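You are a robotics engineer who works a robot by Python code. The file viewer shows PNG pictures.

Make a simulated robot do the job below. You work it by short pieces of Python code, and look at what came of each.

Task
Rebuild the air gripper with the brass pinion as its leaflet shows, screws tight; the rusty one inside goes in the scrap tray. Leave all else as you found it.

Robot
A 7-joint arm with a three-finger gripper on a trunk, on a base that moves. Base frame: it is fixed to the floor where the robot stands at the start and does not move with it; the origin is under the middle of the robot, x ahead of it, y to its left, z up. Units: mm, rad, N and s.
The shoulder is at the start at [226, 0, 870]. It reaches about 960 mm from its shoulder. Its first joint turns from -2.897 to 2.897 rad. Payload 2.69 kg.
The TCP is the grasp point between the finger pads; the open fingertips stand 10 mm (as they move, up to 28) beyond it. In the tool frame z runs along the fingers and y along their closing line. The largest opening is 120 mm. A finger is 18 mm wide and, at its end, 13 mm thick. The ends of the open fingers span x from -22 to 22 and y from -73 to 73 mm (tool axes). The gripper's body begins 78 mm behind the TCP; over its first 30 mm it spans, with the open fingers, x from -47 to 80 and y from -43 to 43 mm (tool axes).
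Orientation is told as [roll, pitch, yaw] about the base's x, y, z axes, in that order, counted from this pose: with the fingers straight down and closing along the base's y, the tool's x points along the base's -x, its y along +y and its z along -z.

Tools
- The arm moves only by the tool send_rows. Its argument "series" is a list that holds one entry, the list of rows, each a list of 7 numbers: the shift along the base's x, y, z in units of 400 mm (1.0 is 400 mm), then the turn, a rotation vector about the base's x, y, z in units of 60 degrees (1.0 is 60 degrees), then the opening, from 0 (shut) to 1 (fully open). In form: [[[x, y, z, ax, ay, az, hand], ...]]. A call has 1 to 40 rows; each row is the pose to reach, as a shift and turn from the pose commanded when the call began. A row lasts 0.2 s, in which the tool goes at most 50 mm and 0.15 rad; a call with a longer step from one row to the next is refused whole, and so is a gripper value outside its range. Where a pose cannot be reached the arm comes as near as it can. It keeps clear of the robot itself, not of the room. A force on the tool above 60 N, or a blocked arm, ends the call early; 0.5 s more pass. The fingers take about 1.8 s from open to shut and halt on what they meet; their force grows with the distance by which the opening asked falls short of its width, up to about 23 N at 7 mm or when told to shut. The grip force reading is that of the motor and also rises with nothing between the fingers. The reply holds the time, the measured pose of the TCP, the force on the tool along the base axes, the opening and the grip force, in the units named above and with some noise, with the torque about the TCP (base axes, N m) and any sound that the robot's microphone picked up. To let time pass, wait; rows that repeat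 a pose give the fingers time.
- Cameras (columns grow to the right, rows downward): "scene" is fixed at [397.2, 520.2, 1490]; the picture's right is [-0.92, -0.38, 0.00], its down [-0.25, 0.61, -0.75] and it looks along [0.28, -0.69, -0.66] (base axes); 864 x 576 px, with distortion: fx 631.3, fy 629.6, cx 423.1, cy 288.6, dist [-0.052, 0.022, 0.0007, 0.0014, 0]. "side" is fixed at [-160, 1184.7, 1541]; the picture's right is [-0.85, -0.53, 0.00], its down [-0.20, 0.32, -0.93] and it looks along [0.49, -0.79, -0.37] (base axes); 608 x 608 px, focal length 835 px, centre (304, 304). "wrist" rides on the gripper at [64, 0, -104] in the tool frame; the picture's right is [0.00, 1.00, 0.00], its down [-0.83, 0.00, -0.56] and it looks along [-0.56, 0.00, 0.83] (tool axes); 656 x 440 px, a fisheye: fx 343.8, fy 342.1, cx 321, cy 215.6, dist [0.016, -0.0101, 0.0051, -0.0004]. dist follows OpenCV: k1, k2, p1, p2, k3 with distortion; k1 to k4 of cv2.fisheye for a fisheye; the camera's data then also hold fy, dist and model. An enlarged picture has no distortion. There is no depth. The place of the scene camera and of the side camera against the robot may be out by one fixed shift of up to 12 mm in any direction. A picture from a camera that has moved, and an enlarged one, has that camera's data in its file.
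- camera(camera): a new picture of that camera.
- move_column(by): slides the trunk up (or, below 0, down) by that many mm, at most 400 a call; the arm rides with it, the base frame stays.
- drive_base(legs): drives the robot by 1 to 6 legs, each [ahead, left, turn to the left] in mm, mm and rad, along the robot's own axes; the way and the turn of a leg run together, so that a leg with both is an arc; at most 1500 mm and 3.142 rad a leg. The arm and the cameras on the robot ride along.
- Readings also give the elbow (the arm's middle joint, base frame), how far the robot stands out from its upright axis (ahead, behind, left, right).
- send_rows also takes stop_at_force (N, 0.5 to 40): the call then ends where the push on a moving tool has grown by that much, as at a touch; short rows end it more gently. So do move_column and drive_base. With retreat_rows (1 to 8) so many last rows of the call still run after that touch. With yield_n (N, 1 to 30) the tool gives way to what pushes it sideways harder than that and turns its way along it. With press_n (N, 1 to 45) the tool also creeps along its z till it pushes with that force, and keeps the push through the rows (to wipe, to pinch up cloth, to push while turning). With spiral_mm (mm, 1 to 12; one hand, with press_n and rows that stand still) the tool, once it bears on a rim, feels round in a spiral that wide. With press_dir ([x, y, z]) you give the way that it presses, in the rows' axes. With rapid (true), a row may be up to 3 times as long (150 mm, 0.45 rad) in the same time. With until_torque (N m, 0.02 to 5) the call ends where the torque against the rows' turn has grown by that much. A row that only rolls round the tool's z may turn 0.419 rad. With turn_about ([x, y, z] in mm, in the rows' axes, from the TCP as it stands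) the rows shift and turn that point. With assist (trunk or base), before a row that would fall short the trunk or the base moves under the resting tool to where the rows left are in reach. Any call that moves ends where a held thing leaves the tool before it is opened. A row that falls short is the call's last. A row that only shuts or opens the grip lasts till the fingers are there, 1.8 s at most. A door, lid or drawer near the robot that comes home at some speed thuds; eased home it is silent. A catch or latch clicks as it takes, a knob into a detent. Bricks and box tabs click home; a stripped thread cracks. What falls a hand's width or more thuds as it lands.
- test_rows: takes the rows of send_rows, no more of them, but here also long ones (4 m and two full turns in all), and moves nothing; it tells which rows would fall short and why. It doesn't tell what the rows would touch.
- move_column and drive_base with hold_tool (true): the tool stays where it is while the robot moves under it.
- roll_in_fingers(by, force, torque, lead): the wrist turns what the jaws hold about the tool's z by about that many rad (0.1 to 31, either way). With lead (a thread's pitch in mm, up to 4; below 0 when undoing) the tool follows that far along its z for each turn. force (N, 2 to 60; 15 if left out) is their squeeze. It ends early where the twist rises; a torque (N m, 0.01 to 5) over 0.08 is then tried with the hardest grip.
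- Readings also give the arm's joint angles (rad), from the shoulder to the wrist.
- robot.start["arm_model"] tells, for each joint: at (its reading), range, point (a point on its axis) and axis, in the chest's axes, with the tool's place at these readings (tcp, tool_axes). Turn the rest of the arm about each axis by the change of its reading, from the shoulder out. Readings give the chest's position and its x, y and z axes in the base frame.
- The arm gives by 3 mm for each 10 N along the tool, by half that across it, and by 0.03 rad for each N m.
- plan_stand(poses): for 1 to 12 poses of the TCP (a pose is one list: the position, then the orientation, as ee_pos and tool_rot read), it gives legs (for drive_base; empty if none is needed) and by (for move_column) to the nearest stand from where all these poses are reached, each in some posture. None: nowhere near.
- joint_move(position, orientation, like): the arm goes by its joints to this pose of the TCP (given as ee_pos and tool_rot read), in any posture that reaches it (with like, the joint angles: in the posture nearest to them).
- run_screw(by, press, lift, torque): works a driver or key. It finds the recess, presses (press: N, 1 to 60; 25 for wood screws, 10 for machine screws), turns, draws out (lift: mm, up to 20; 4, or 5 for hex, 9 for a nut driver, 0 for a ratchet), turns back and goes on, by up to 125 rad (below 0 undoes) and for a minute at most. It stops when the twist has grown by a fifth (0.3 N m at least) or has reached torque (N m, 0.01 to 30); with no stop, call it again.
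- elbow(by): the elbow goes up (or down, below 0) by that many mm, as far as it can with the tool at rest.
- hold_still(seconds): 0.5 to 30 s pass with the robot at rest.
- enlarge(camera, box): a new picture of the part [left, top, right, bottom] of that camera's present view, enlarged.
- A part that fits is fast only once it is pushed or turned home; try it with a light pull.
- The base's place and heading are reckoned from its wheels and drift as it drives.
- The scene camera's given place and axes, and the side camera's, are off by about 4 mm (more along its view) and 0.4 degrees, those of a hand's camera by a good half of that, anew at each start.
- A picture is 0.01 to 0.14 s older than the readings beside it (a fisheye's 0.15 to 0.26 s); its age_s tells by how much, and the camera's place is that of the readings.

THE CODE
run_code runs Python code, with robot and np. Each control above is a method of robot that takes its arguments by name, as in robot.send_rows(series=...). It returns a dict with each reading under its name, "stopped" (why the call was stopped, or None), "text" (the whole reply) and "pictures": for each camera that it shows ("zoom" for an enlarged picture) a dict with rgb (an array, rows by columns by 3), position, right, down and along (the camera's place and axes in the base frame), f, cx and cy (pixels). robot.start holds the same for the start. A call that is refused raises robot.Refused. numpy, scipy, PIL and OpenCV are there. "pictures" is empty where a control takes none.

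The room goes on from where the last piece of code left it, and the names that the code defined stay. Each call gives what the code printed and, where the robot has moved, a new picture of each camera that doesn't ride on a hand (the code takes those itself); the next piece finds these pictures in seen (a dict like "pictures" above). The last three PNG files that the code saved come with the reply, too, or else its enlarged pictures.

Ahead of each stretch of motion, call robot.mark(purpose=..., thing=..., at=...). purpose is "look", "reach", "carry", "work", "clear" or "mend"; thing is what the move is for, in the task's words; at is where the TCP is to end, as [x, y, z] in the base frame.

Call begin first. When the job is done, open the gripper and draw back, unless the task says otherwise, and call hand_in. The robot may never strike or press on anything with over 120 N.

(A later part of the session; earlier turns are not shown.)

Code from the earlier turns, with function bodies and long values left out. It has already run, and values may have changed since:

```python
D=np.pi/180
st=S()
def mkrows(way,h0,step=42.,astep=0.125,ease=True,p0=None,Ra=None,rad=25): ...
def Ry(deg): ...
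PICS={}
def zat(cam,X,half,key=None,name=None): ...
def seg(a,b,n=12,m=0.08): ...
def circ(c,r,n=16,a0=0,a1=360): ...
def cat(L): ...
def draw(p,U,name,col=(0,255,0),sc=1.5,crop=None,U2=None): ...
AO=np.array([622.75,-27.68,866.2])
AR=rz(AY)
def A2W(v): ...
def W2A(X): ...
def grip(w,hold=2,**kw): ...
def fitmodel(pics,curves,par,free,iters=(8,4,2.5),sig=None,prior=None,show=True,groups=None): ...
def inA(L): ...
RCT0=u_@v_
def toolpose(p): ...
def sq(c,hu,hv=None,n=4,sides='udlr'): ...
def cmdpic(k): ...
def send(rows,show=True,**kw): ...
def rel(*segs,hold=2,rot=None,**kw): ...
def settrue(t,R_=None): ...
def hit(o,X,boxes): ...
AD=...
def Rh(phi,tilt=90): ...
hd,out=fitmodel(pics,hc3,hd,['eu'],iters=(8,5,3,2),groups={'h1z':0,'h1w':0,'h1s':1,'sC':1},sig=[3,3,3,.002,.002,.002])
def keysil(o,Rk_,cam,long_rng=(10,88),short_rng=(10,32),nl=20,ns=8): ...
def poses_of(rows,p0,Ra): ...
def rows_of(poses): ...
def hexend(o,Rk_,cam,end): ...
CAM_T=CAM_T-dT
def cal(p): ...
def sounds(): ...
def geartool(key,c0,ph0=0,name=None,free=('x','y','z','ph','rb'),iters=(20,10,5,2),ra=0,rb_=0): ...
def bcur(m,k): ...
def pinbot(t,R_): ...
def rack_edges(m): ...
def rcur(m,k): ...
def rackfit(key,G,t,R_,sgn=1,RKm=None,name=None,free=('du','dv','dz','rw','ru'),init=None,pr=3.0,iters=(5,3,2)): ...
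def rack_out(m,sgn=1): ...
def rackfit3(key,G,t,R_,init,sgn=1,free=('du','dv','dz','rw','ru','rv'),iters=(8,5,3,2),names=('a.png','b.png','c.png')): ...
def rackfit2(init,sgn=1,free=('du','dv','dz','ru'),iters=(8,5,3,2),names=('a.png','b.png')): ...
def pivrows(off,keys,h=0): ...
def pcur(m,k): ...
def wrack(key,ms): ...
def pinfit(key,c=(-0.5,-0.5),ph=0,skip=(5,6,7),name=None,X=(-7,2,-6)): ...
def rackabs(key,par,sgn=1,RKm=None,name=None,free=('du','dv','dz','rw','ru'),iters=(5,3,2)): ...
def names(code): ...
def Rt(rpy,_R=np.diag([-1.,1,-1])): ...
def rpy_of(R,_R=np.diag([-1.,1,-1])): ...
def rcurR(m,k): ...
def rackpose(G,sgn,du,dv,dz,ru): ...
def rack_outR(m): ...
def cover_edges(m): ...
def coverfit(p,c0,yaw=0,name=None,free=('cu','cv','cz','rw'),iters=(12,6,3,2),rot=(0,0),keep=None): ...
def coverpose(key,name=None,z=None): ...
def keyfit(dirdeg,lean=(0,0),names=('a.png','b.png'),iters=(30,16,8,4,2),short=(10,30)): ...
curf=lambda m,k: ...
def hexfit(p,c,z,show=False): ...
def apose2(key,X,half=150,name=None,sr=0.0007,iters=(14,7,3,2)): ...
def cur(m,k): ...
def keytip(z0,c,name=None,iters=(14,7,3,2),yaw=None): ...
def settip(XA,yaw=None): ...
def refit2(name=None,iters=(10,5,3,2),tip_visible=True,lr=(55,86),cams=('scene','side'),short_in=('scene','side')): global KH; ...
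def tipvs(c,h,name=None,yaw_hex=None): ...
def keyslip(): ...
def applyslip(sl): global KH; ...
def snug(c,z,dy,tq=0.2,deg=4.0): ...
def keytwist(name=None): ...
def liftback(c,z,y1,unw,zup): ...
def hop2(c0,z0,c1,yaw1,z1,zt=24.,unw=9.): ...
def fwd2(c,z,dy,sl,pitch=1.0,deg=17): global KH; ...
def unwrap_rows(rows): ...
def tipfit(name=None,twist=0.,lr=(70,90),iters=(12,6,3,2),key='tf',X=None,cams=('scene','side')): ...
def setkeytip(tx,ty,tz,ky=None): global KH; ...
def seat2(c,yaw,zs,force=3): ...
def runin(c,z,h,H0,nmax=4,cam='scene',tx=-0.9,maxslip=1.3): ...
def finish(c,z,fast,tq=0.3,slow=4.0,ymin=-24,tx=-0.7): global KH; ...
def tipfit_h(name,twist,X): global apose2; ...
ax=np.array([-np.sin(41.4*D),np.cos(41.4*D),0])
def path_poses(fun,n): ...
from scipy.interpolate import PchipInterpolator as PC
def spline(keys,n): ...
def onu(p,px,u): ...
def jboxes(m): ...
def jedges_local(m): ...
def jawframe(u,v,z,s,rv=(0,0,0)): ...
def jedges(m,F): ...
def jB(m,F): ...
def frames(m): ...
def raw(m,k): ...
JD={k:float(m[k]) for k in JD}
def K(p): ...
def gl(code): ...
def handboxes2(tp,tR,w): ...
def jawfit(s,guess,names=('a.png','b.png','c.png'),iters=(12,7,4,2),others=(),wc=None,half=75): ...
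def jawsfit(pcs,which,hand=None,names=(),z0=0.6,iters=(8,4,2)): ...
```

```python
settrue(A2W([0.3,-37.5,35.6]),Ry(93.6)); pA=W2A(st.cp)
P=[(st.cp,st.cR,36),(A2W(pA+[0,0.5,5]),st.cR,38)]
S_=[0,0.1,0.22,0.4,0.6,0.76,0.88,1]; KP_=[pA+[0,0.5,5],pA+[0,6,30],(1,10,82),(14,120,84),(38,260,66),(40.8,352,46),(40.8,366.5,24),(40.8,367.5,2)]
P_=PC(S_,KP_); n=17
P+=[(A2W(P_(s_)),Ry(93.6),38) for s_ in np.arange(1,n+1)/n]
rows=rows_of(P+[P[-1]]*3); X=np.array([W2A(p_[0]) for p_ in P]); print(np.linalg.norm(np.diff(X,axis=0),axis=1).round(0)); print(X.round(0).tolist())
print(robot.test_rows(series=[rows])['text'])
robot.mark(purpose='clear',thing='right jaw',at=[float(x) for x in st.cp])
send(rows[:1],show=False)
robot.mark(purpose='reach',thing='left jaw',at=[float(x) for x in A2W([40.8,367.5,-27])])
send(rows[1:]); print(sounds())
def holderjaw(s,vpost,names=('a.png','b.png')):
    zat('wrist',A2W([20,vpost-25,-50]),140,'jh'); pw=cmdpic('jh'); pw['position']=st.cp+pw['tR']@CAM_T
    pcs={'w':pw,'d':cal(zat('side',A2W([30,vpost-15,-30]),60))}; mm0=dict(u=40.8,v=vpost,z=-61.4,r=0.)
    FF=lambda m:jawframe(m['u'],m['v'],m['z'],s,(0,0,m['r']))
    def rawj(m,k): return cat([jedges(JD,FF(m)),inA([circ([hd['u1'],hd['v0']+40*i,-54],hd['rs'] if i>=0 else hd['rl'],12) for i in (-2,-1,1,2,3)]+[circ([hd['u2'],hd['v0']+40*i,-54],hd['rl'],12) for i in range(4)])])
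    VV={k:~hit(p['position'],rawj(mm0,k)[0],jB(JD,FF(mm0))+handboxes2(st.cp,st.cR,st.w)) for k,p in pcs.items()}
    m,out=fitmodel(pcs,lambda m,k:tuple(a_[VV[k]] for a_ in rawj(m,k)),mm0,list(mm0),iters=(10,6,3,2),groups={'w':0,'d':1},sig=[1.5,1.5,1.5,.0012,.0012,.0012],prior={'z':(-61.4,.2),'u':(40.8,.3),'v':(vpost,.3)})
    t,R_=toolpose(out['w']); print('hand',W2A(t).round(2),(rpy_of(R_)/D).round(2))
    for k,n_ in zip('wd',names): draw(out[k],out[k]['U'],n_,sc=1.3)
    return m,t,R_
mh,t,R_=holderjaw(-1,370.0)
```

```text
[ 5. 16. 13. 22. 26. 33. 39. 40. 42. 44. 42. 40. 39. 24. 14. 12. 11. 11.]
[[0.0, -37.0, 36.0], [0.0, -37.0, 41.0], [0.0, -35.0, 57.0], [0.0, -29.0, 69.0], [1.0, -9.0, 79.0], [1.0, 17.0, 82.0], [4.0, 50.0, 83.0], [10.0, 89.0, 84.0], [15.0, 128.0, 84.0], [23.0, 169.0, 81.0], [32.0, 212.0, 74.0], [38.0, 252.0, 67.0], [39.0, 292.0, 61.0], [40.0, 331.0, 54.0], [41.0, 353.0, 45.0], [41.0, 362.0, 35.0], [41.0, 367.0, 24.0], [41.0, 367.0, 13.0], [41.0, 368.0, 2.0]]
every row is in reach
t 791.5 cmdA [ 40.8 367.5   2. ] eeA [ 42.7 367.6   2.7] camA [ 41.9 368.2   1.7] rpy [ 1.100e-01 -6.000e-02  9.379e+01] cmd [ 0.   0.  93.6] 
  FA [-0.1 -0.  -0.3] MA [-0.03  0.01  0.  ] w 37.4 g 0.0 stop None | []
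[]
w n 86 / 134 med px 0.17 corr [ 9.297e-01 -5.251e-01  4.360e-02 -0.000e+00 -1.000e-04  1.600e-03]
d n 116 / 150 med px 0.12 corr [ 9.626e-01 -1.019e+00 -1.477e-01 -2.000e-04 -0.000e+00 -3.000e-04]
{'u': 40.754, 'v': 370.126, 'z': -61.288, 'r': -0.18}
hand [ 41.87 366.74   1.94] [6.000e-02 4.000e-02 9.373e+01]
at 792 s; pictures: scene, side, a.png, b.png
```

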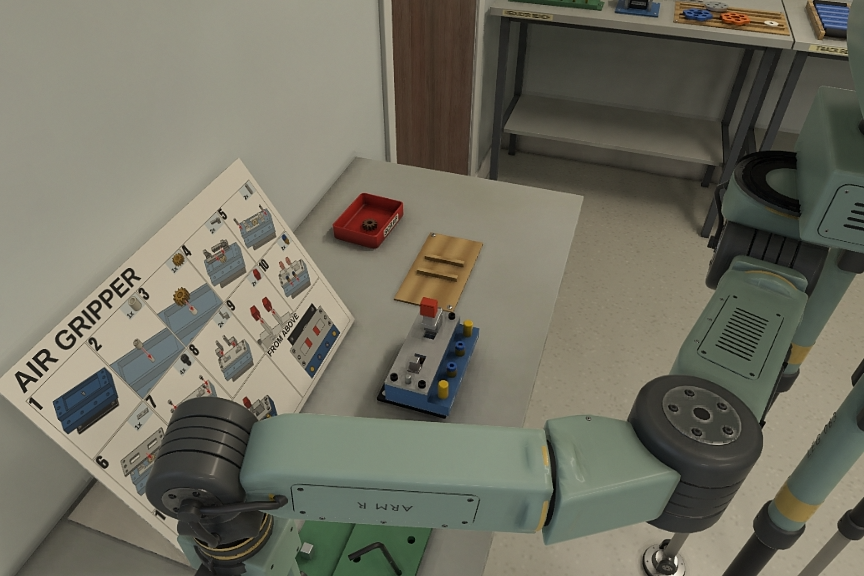

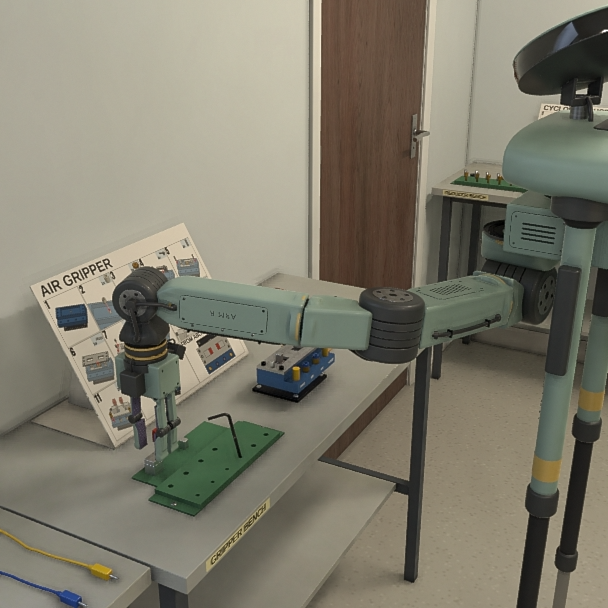

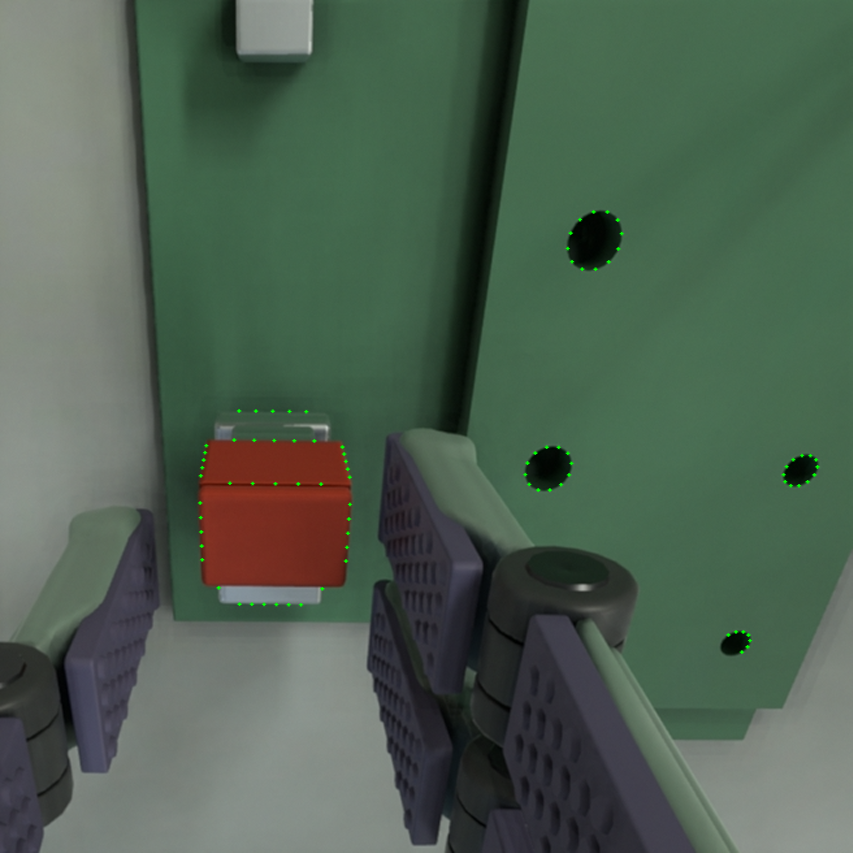

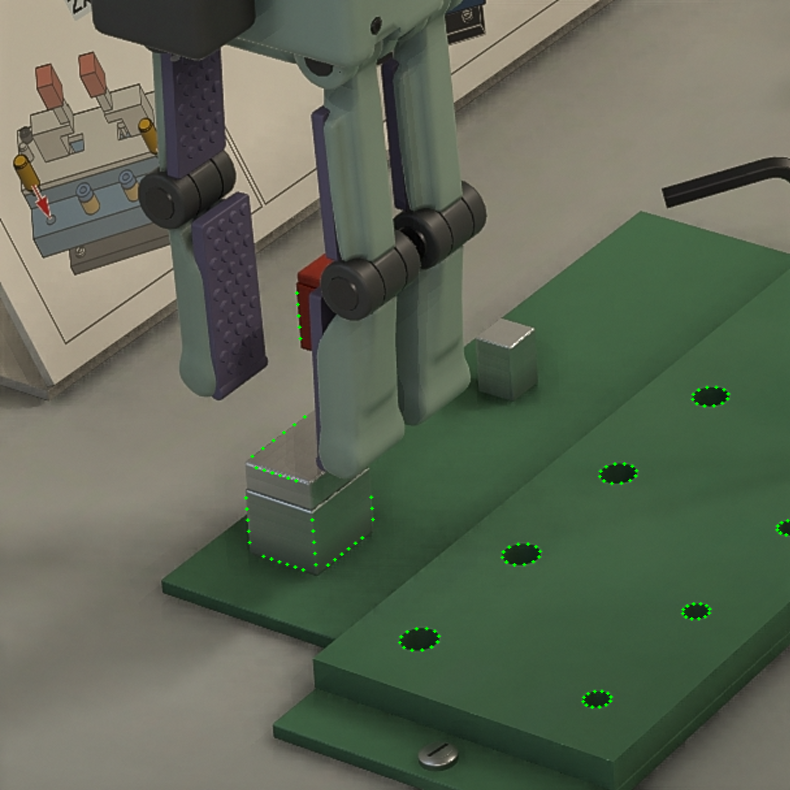

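```python
settrue(t,Ry(93.7))
d=np.array([40.8,367.6,-27.0])-W2A(t)
rel((d*0.75,8,32),(d,4,27),hold=0,rot=(0,0,-0.2),show=False)
grip(0,hold=1)
if 19<st.w<21.5:
    pA=W2A(st.cp)
    P=[(A2W(pA+[0,0,dz]),st.cR,0) for dz in (2,5,10,17)]
    S_=[0,0.12,0.36,0.6,0.78,0.9,1]; KP_=[pA+[0,0,17],pA+[0,-8,38],(38,270,48),(16,140,64),(2,56,65),(0.4,39.5,60),(0.3,37.6,54.3)]
    P_=PC(S_,KP_); n=15
    P+=[(A2W(P_(s_)),Ry(93.5+0.1*s_),0) for s_ in np.arange(1,n+1)/n]
    rows=rows_of(P+[P[-1]]*3); X=np.array([W2A(p_[0]) for p_ in P]); print(np.linalg.norm(np.diff(X,axis=0),axis=1).round(0))
    robot.mark(purpose='carry',thing='left jaw',at=[float(x) for x in A2W([0,37.7,35.6])])
    send(rows); print(sounds())
    zat('side',A2W([0,40,25]),45,name='b.png'); zat('scene',A2W([0,40,20]),36,name='c.png'); zat('wrist',A2W([0,20,20]),75,name='a.png')
```

```text
t 793.9 cmdA [ 40.8 367.6 -27. ] eeA [ 41.6 369.1 -26.2] camA [ 42.  369.1 -26.8] rpy [1.100e-01 6.000e-02 9.379e+01] cmd [ 0.   0.  93.5] 
  FA [-0.4 -0.1  0.2] MA [-0.01 -0.01  0.  ] w 20.2 g 23.0 stop None | []
[ 3.  5.  7. 12. 13. 21. 30. 32. 32. 37. 39. 37. 37. 34. 19. 11.  5.  4.]
t 798.4 cmdA [ 0.3 37.6 54.3] eeA [ 0.1 39.  53. ] camA [ 1.8 39.  52.2] rpy [1.100e-01 6.000e-02 9.379e+01] cmd [ 0.   0.  93.6] 
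  FA [ 0.3  0.2 -0.2] MA [ 0.01  0.01 -0.06] w 20.2 g 22.9 stop None | []
[]
at 798 s; pictures: scene, side, b.png, c.png, a.png
```

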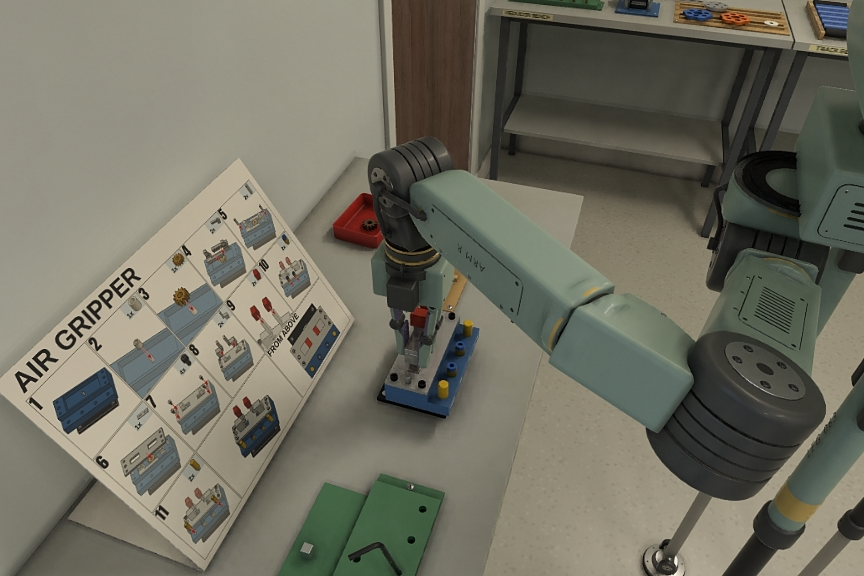

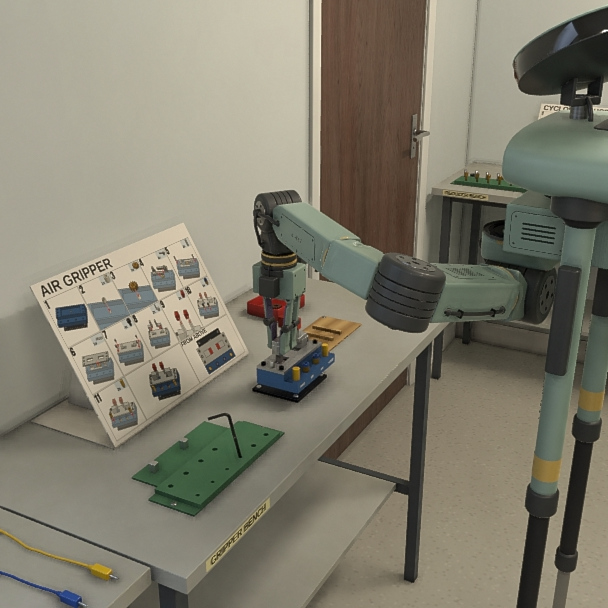

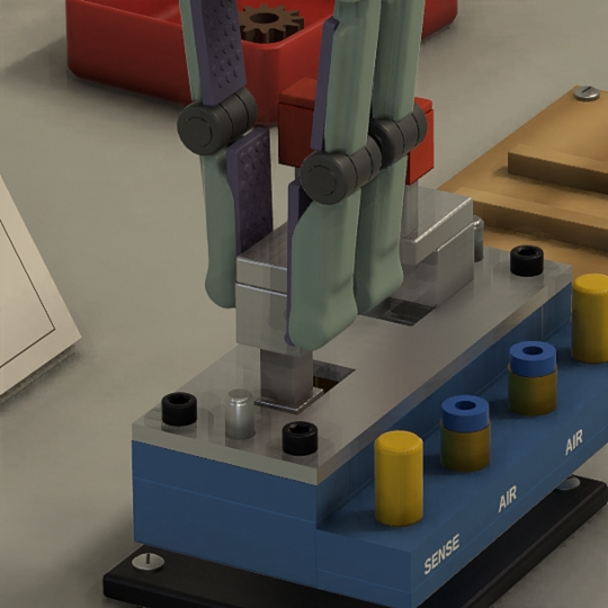

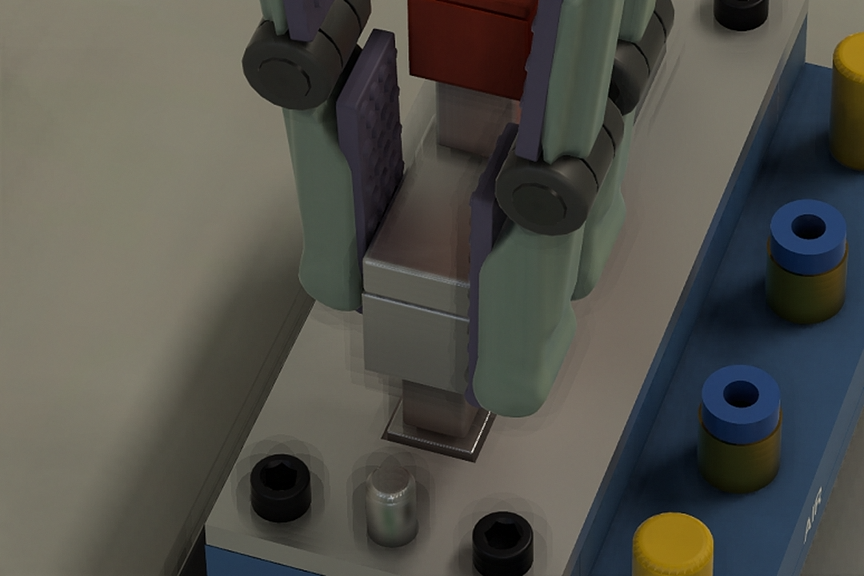

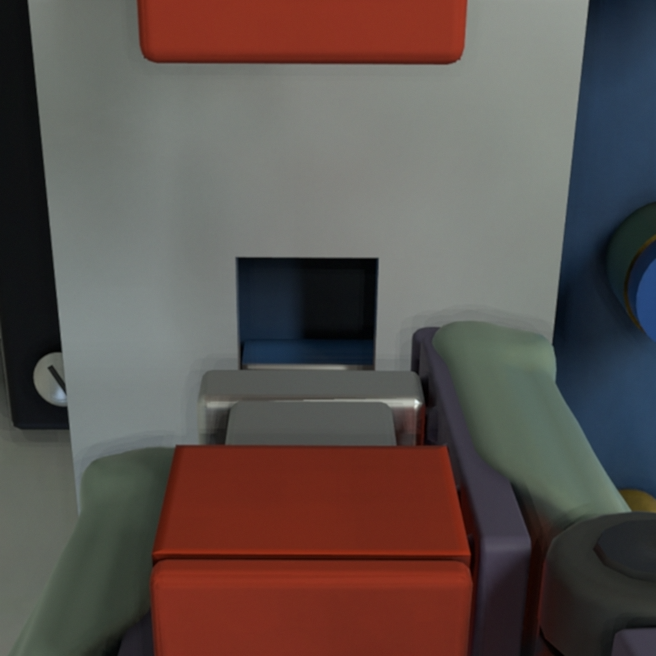

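```python
mj,t,R_=jawfit(-1,(-0.3,40.1,19.3),others=[jawframe(0,-39.8,1.6,1)],wc=[0,-22,8],half=80)
```

```text
w n 55 / 123 med px 0.24 corr [-6.620e-02  4.684e-01 -5.103e-01 -8.000e-04 -2.000e-04  1.400e-03]
s n 82 / 88 med px 0.12 corr [5.854e-01 6.306e-01 2.696e-01 5.000e-04 1.000e-04 1.400e-03]
d n 113 / 122 med px 0.2 corr [-1.910e-01  2.757e-01 -1.340e-01  0.000e+00  2.000e-04 -1.000e-04]
{'u': -0.527, 'v': 40.435, 'z': 19.756, 'ru': 0.281, 'rv': 0.282, 'rw': -0.005, 'pu': -0.678, 'pv': 41.385}
hand [-0.27 38.15 53.84] [1.200e-01 1.000e-02 9.372e+01] post-jaw -0.15 0.95
at 798 s; pictures: a.png, b.png, c.png
```

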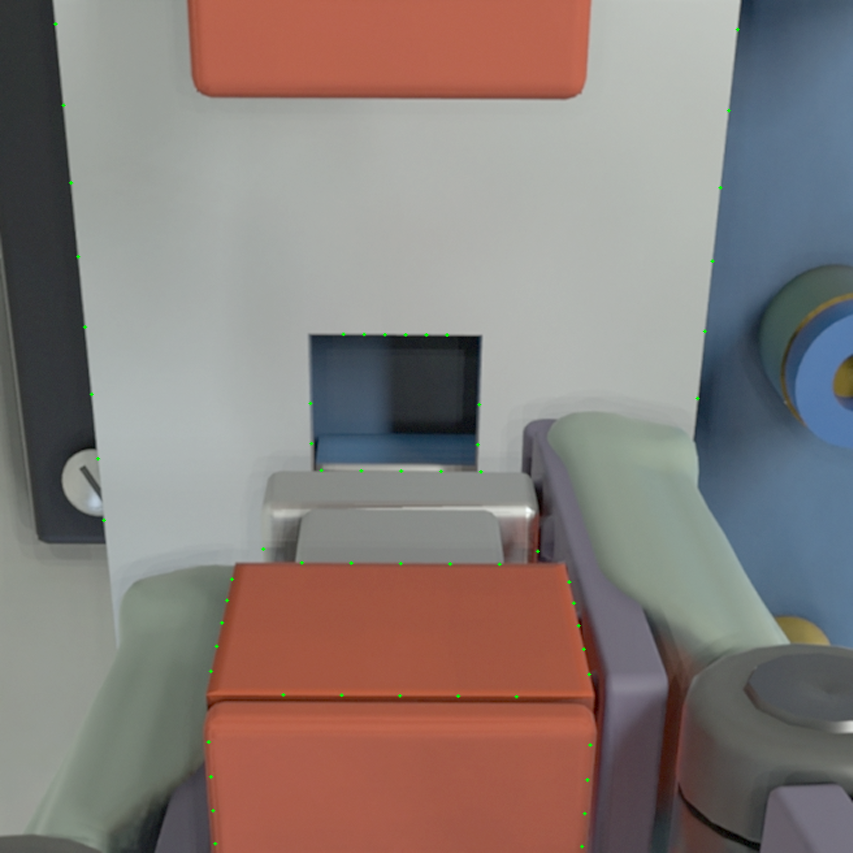

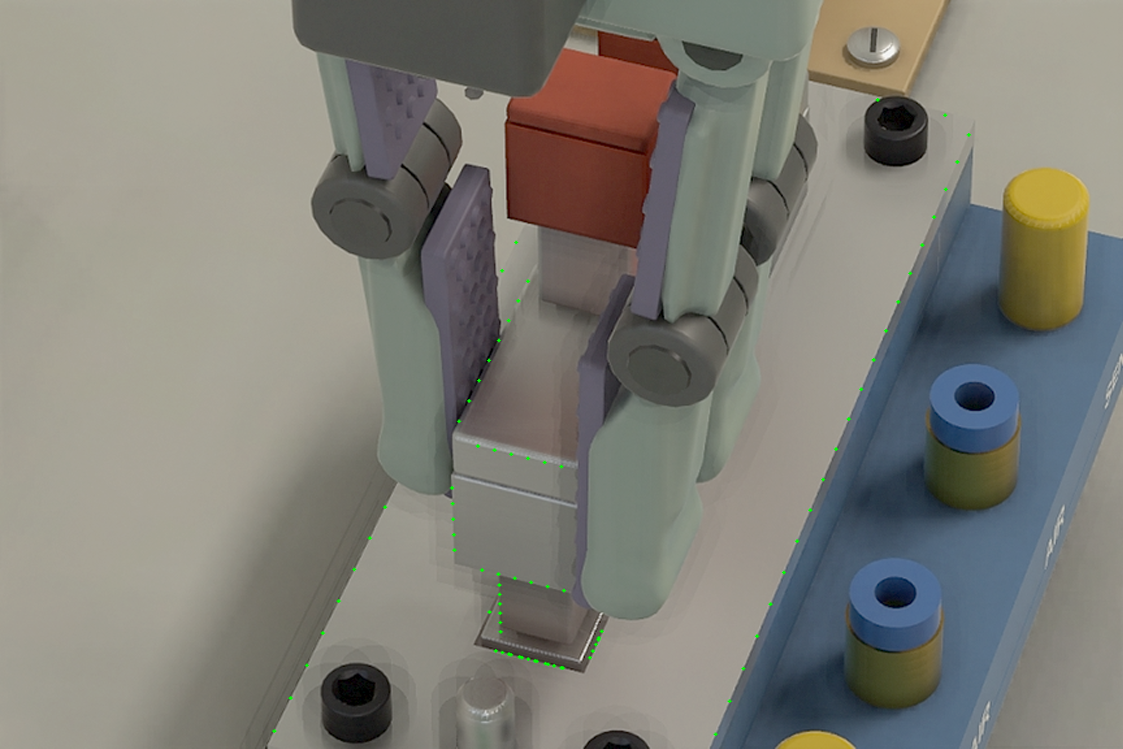

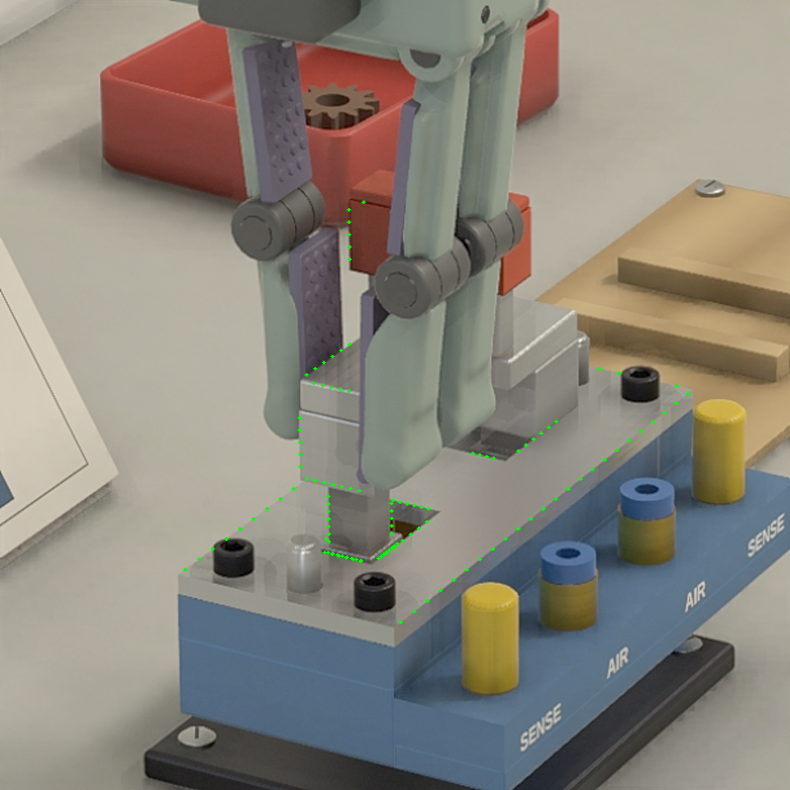

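```python
settrue(t,Ry(93.6))
robot.mark(purpose='work',thing='left jaw',at=[float(x) for x in A2W([0.1,37.9,35.7])])
r=rel(((0.4,-0.2,-1.2),1.3),((0.4,-0.2,-4.8),0.9),((0.4,-0.2,-16),2.5),((0.4,-0.2,-21.5),0.9),hold=1,stop_at_force=7)
m_now=jawsfit({'s':cal(zat('scene',A2W([0,10,15]),65)),'d':cal(zat('side',A2W([0,10,15]),70))},(1,-1),hand=(A2W([0.1,37.9,35.7]),Ry(93.6),20),names=('a.png','b.png'),z0=1.5)
```

```text
t 802.6 cmdA [ 0.7 39.2 35.8] eeA [ 0.6 38.9 35.3] camA [ 0.8 39.6 36.3] rpy [1.100e-01 6.000e-02 9.379e+01] cmd [1.100e-01 6.000e-02 9.379e+01] 
  FA [-0.3 -0.4 -0.4] MA [-0.03 -0.02 -0.01] w 20.2 g 23.1 stop stopped in row 18: the force on the tool changed by as much as was asked; the commanded pose now lies on the row's line, as far along as the tool got | ["stopped in row 18: the force on the tool changed by as much as was asked; the commanded pose now lies on the row's line, as far along as the tool got"]
s n 88 / 90 med px 0.16 corr [ 6.760e-02  8.394e-01  9.105e-01 -0.000e+00 -2.000e-04  4.000e-04]
d n 120 / 122 med px 0.17 corr [ 9.200e-02  6.980e-02 -1.469e-01 -0.000e+00  1.000e-04  0.000e+00]
{'u1': -0.055, 'v1': -39.231, 'z1': 1.689, 'a1': -0.081, 'b1': 0.474, 'c1': -0.292, 'u-1': -0.434, 'v-1': 41.122, 'z-1': 2.074, 'a-1': 0.52, 'b-1': 0.014, 'c-1': -0.014}
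at 803 s; pictures: scene, side, a.png, b.png
```

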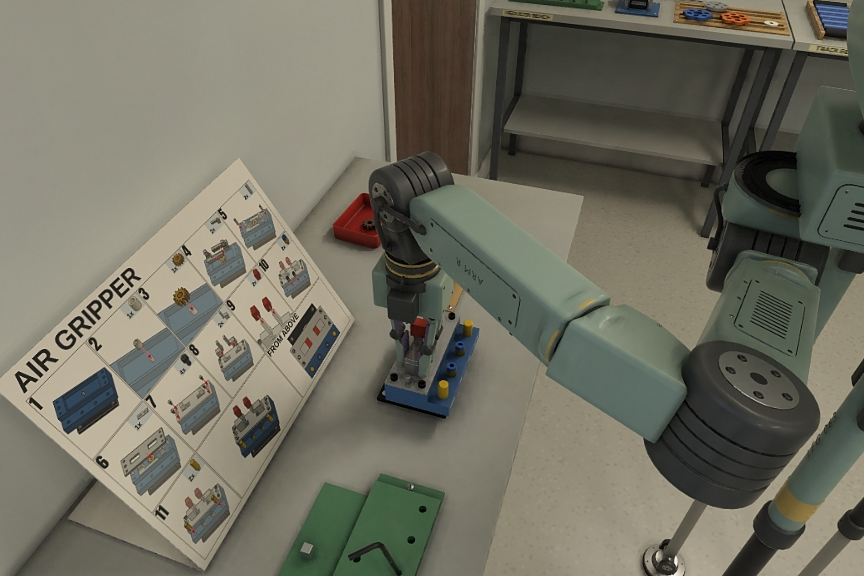

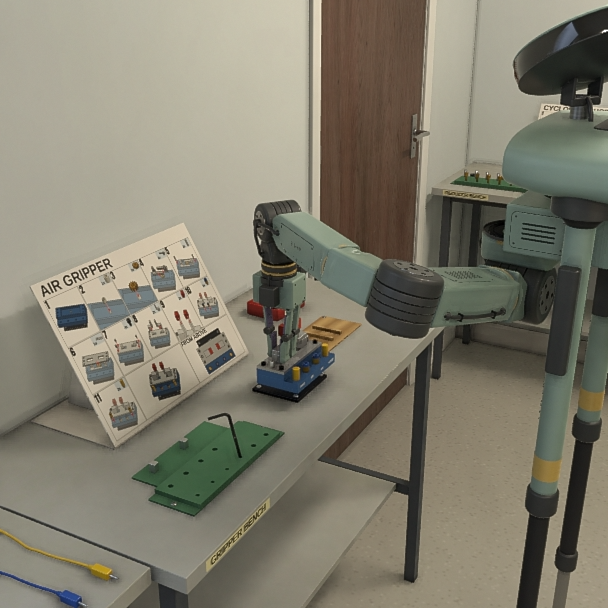

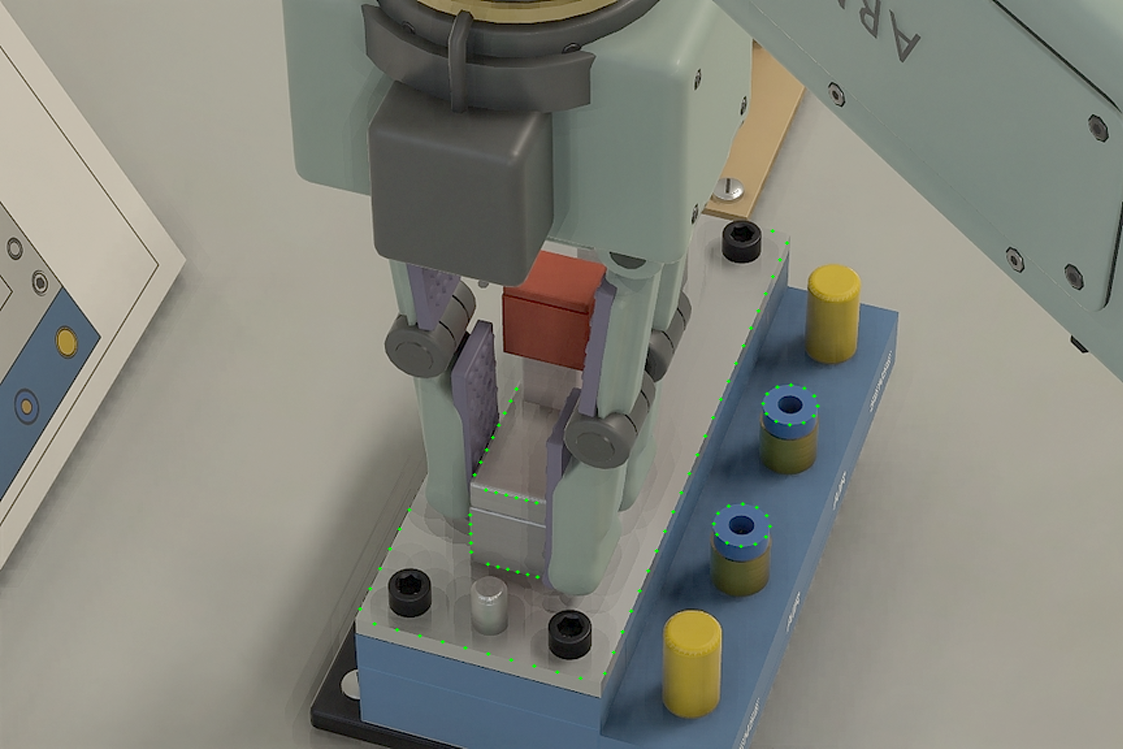

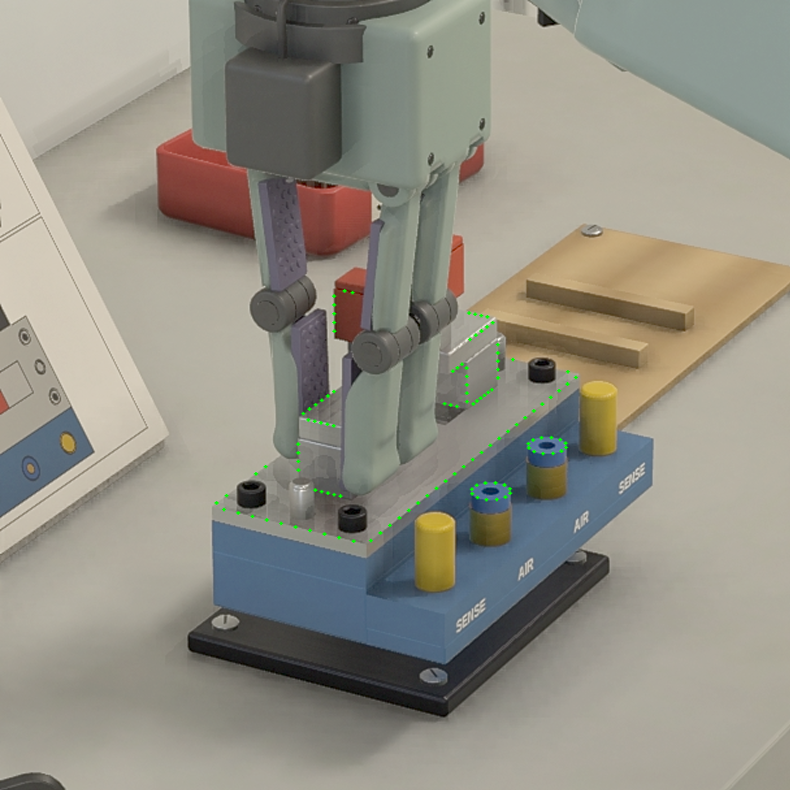

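```python
ko,kR=keyfit(45,lean=tuple(ax[:2]*11.4),names=(None,'c.png'))
Rg=np.c_[-kR[:,2],-kR[:,0],kR[:,1]]; tg=ko-Rg@np.array([23.5,0,23.5]); print(W2A(tg).round(1),tg.round(1),Rg.round(3))
settrue(A2W([0.1,38.2,36.0]),Ry(93.6)); pA=W2A(st.cp)
pre=tg-Rg[:,2]*32
way=[(A2W(pA+[0,0,6]),None,38),(A2W(pA+[0,14,60]),None,38),(A2W([-25,130,125]),Rh(-68,18),34),(A2W([-95,275,105]),Rh(-47,62),30),(pre-Rg[:,2]*30+[0,0,22],Rg,28),(pre,Rg,28)]
rows=mkrows(way,38,44.,0.135,True,p0=st.cp,Ra=st.cR,rad=30); PP=poses_of(rows,st.cp,st.cR)
print(len(rows),robot.test_rows(series=[rows])['text'])
def boxdist(X,B):
    d=[]
    for R__,t__,lo,hi in B:
        q_=(X-t__)@R__; d.append(np.linalg.norm(np.maximum(np.maximum(np.array(lo)-q_,q_-np.array(hi)),0),axis=1).min())
    return min(d)
keypts=np.vstack([ko+np.outer(np.linspace(0,93,20),kR[:,2]),ko+np.outer(np.linspace(0,33,8),kR[:,0])])
jawpts=np.array([A2W([a_,b_,z_]) for a_ in(-10,10) for b_ in(-27,-13,13,27) for z_ in (46,66)]+[A2W([a_,b_,27]) for a_ in(-10,10) for b_ in(-51,51)])
for p_,R__,h_ in PP:
    B_=handboxes2(p_,R__,h_)+[(R__,p_,[40,-30,-150],[100,30,-78])]
    low=min((p_+R__@np.array([x_,y_,z_]))[2] for x_,y_,z_ in[(-47,43,-78),(-47,-43,-78),(22,h_/2+13,28),(-22,h_/2+13,28)])
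    print(W2A(p_).round(0),'key',round(boxdist(keypts,B_)),'jaws',round(boxdist(jawpts,B_)),'low',round(low))
```

```text
s n 48 / 48 med px 0.5 corr 
d n 56 / 56 med px 0.17 corr 
{'kx': 541.429, 'ky': 247.687, 'kz': 811.693, 'ka': -0.006, 'kb': -0.005, 'kc': 0.007}
corner [-51.72 291.61  28.8 ] lean 11.438661361414775 dir 45.28936553277636 out of plane 0.42373493207955554
axis in A [0.143  0.1374 0.9801]
[-70.7 305.9   5.6] [532.9 273.2 871.8] [[ 0.134 -0.69   0.712]
 [ 0.146 -0.697 -0.702]
 [ 0.98   0.198  0.007]]
18 every row is in reach
[ 0. 41. 50.] key 222 jaws 10 low 888
[-0. 48. 77.] key 222 jaws 10 low 915
[ -4.  66. 101.] key 211 jaws 20 low 937
[-12.  89. 110.] key 195 jaws 41 low 945
[-19. 112. 118.] key 179 jaws 63 low 952
[-28. 135. 123.] key 163 jaws 86 low 955
[-39. 158. 121.] key 145 jaws 106 low 952
[-50. 181. 118.] key 125 jaws 127 low 948
[-61. 204. 115.] key 104 jaws 146 low 944
[-72. 227. 112.] key 85 jaws 166 low 942
[-83. 250. 109.] key 68 jaws 188 low 940
[-93. 272. 103.] key 55 jaws 209 low 936
[-99. 292.  88.] key 40 jaws 226 low 924
[-103.  311.   69.] key 31 jaws 242 low 905
[-107.  330.   49.] key 39 jaws 259 low 874
[-108.  343.   29.] key 47 jaws 270 low 842
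[-100.  338.   14.] key 38 jaws 263 low 825
[-92. 330.   5.] key 30 jaws 253 low 816
at 803 s; pictures: scene, side, c.png
```

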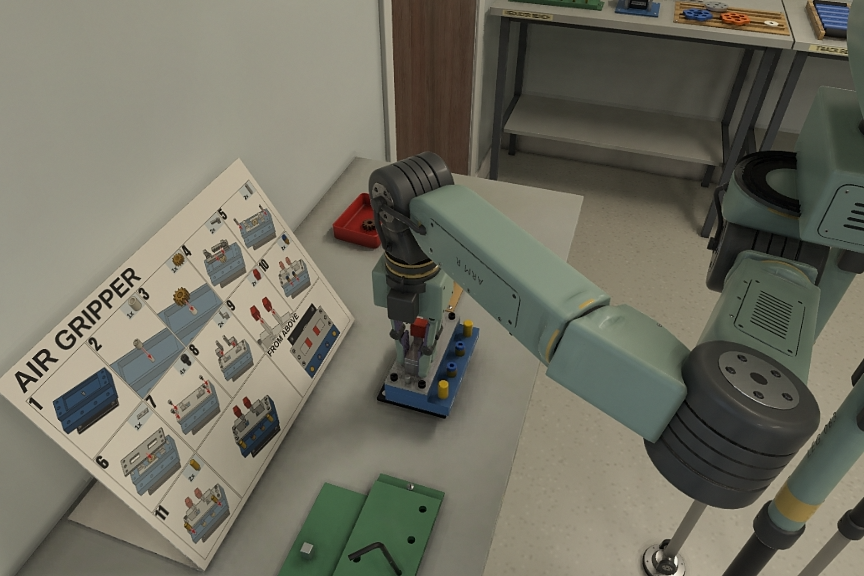

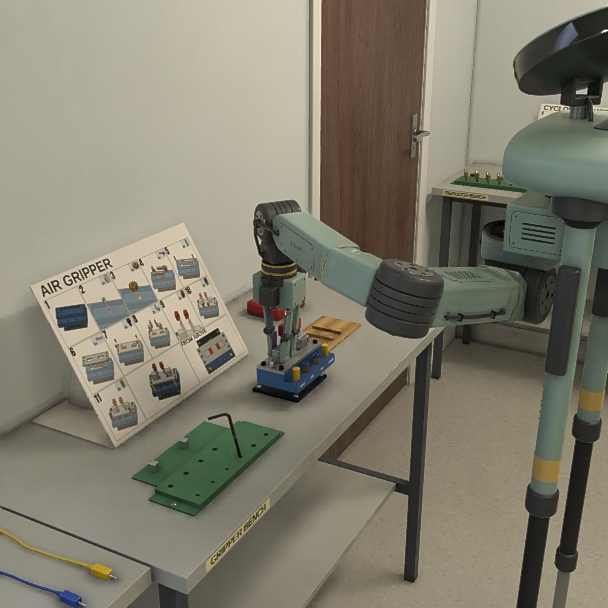

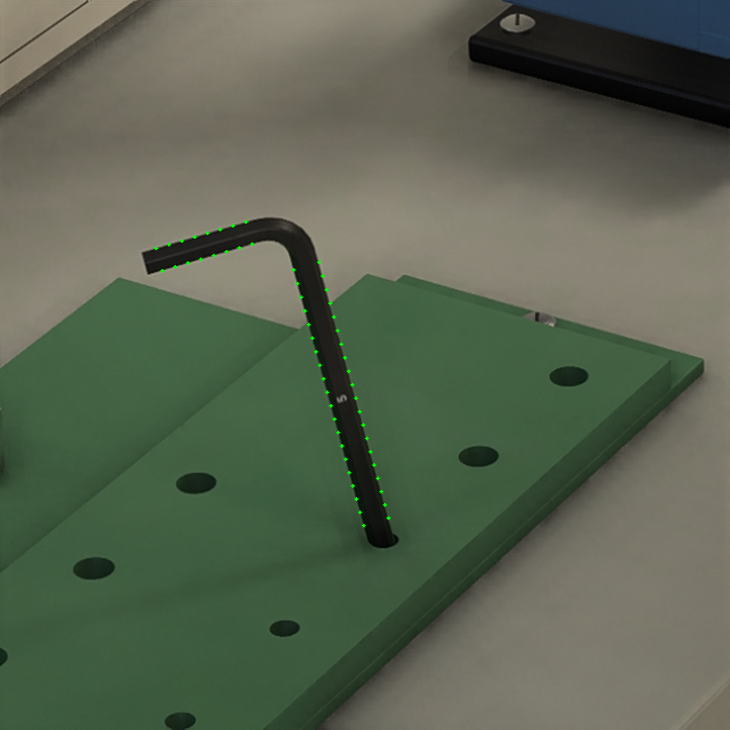

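```python
robot.mark(purpose='clear',thing='left jaw',at=[float(x) for x in st.cp])
send([[0,0,0,0,0,0,36/120]],show=False)
robot.mark(purpose='reach',thing='hex key',at=[float(x) for x in tg])
send(rows+[rows[-1]]*3); print(sounds(), st.q, st.r['elbow'] if 'elbow' in st.r else '')
m_now=jawsfit({'s':cal(zat('scene',A2W([0,0,15]),70)),'d':cal(zat('side',A2W([0,0,15]),80))},(1,-1),names=('a.png','b.png'),z0=1.5)
zat('wrist',ko+kR[:,2]*25,80,name='c.png')
```

```text
t 807.6 cmdA [-92.1 329.8   5.4] eeA [-90.9 331.4   5.6] camA [-88.4 329.3   4.2] rpy [  93.05   78.32 -131.61] cmd [  92.14   78.56 -132.53] 
  FA [ 0.6  0.3 -0.3] MA [-0.03  0.02  0.02] w 29.1 g 0.1 stop None | []
[] [-1.902  1.065  1.14   1.037  0.625  1.775  1.297] [169.9, 144.8, 864.7]
s n 227 / 238 med px 0.23 corr [4.530e-02 3.866e-01 1.474e-01 1.000e-04 2.000e-04 6.000e-04]
d n 232 / 233 med px 0.2 corr [ 3.092e-01 -6.893e-01 -3.571e-01  2.000e-04 -4.000e-04 -3.000e-04]
{'u1': 0.26, 'v1': -39.732, 'z1': 1.474, 'a1': 0.056, 'b1': 0.324, 'c1': 0.297, 'u-1': -0.269, 'v-1': 40.645, 'z-1': 1.786, 'a-1': 1.251, 'b-1': 0.198, 'c-1': 0.151}
at 808 s; pictures: scene, side, a.png, b.png, c.png
```

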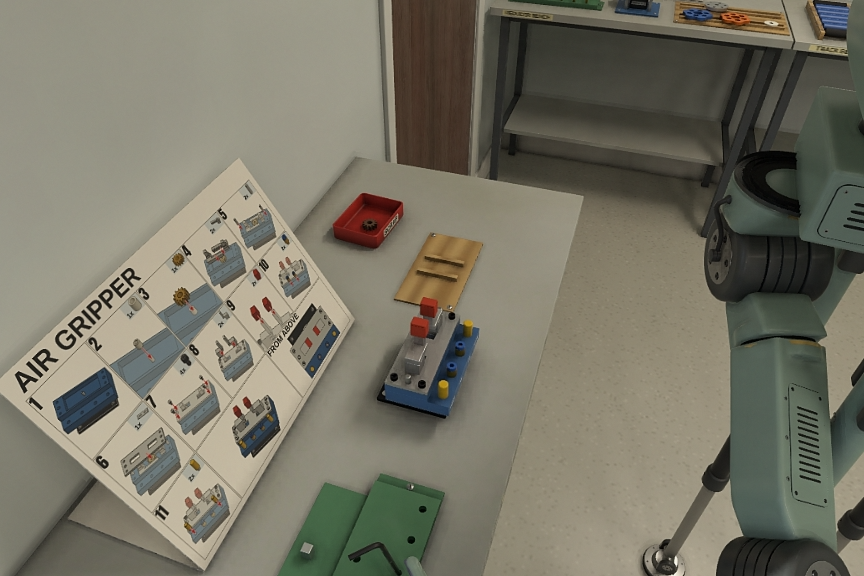

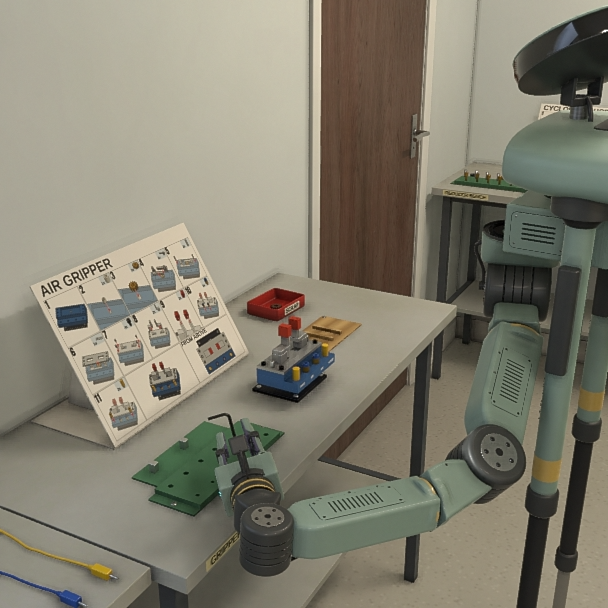

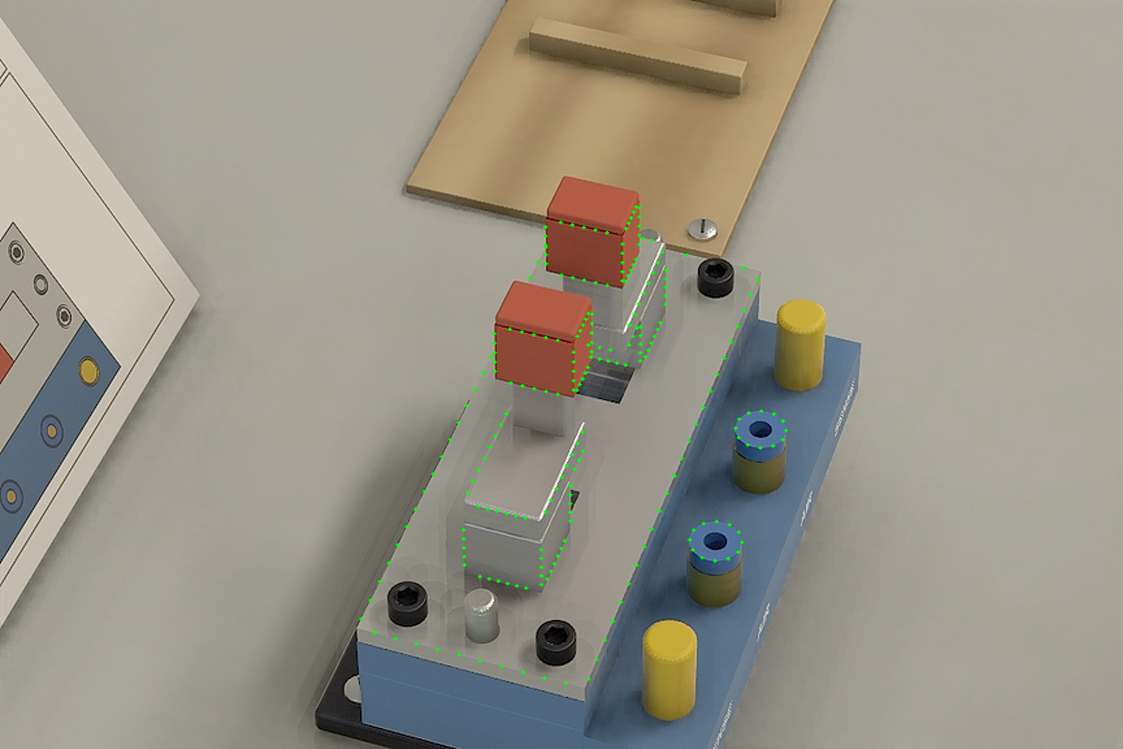

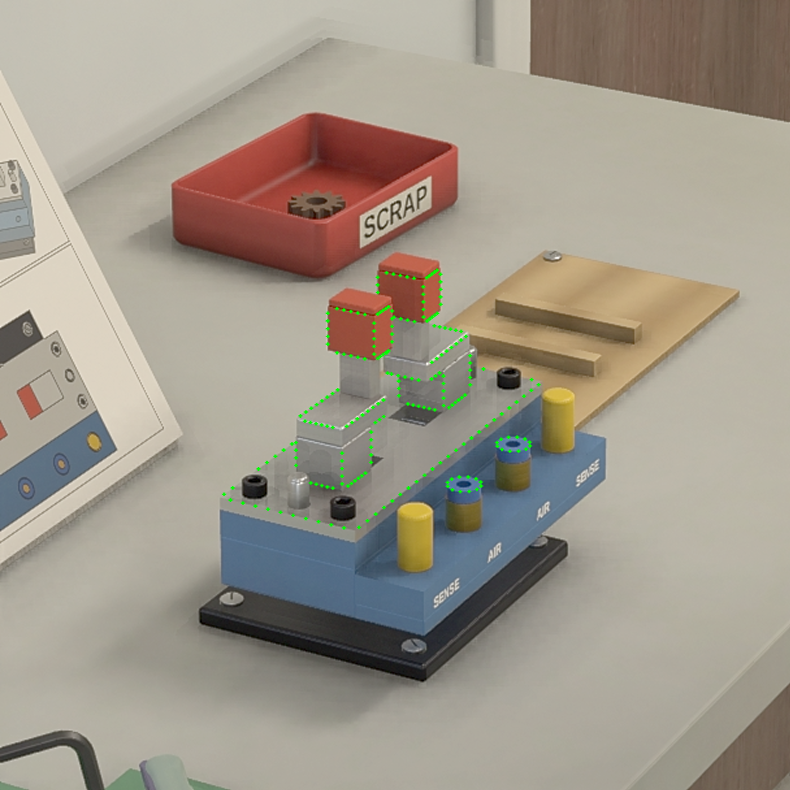

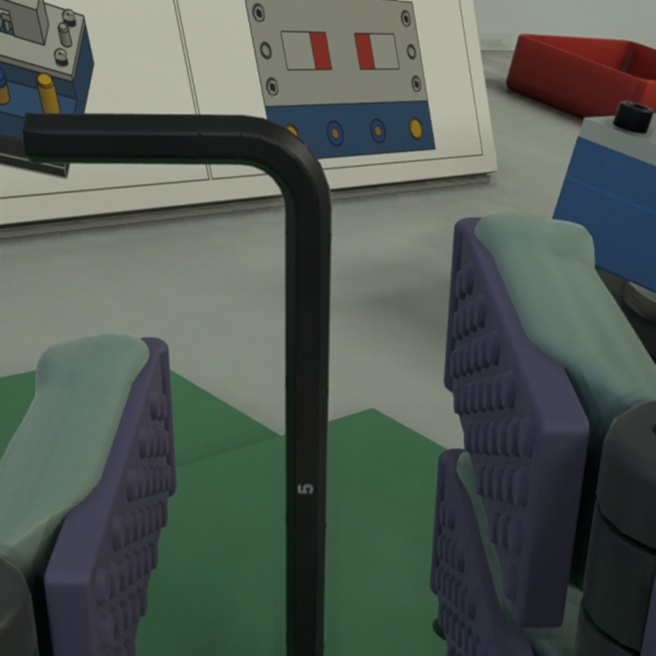

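```python
pk=dict(zat('wrist',ko+kR[:,2]*25,95)); pk.pop('w',None); pk['position']=st.cp+st.R@CAM_T; pk['right'],pk['down'],pk['along']=(st.R@RCT0).T
cp_=pk['position'].copy()
def curk(m,k): return cat([keysil(ko,kR,cp_,long_rng=(14,70),short_rng=(14,30),nl=14,ns=8),hexend(ko,kR,cp_,'short')])
m_,o_=fitmodel({'k':pk},curk,{},[],iters=(16,8,4,2),sig=[1,1,1,.0007,.0007,.0007])
t,R_=toolpose(o_['k']); print('hand',W2A(t).round(2),'corner in tool',(R_.T@(ko-t)).round(2),'key axes in tool\n',(R_.T@kR).round(3))
q=dict(o_['k']); q['rgb']=255*(np.asarray(q['rgb'])/255.)**0.6; draw(q,q['U'],'a.png',sc=1.3)
```

```text
k n 56 / 56 med px 0.3 corr [ 8.593e-01 -5.267e-01  2.636e-01 -6.000e-04  5.000e-04  0.000e+00]
hand [-91.19 329.22   5.61] corner in tool [23.02  0.29 54.6 ] key axes in tool
 [[ 0.003 -0.003 -1.   ]
 [-1.    -0.    -0.003]
 [-0.     1.    -0.003]]
at 808 s; pictures: a.png
```

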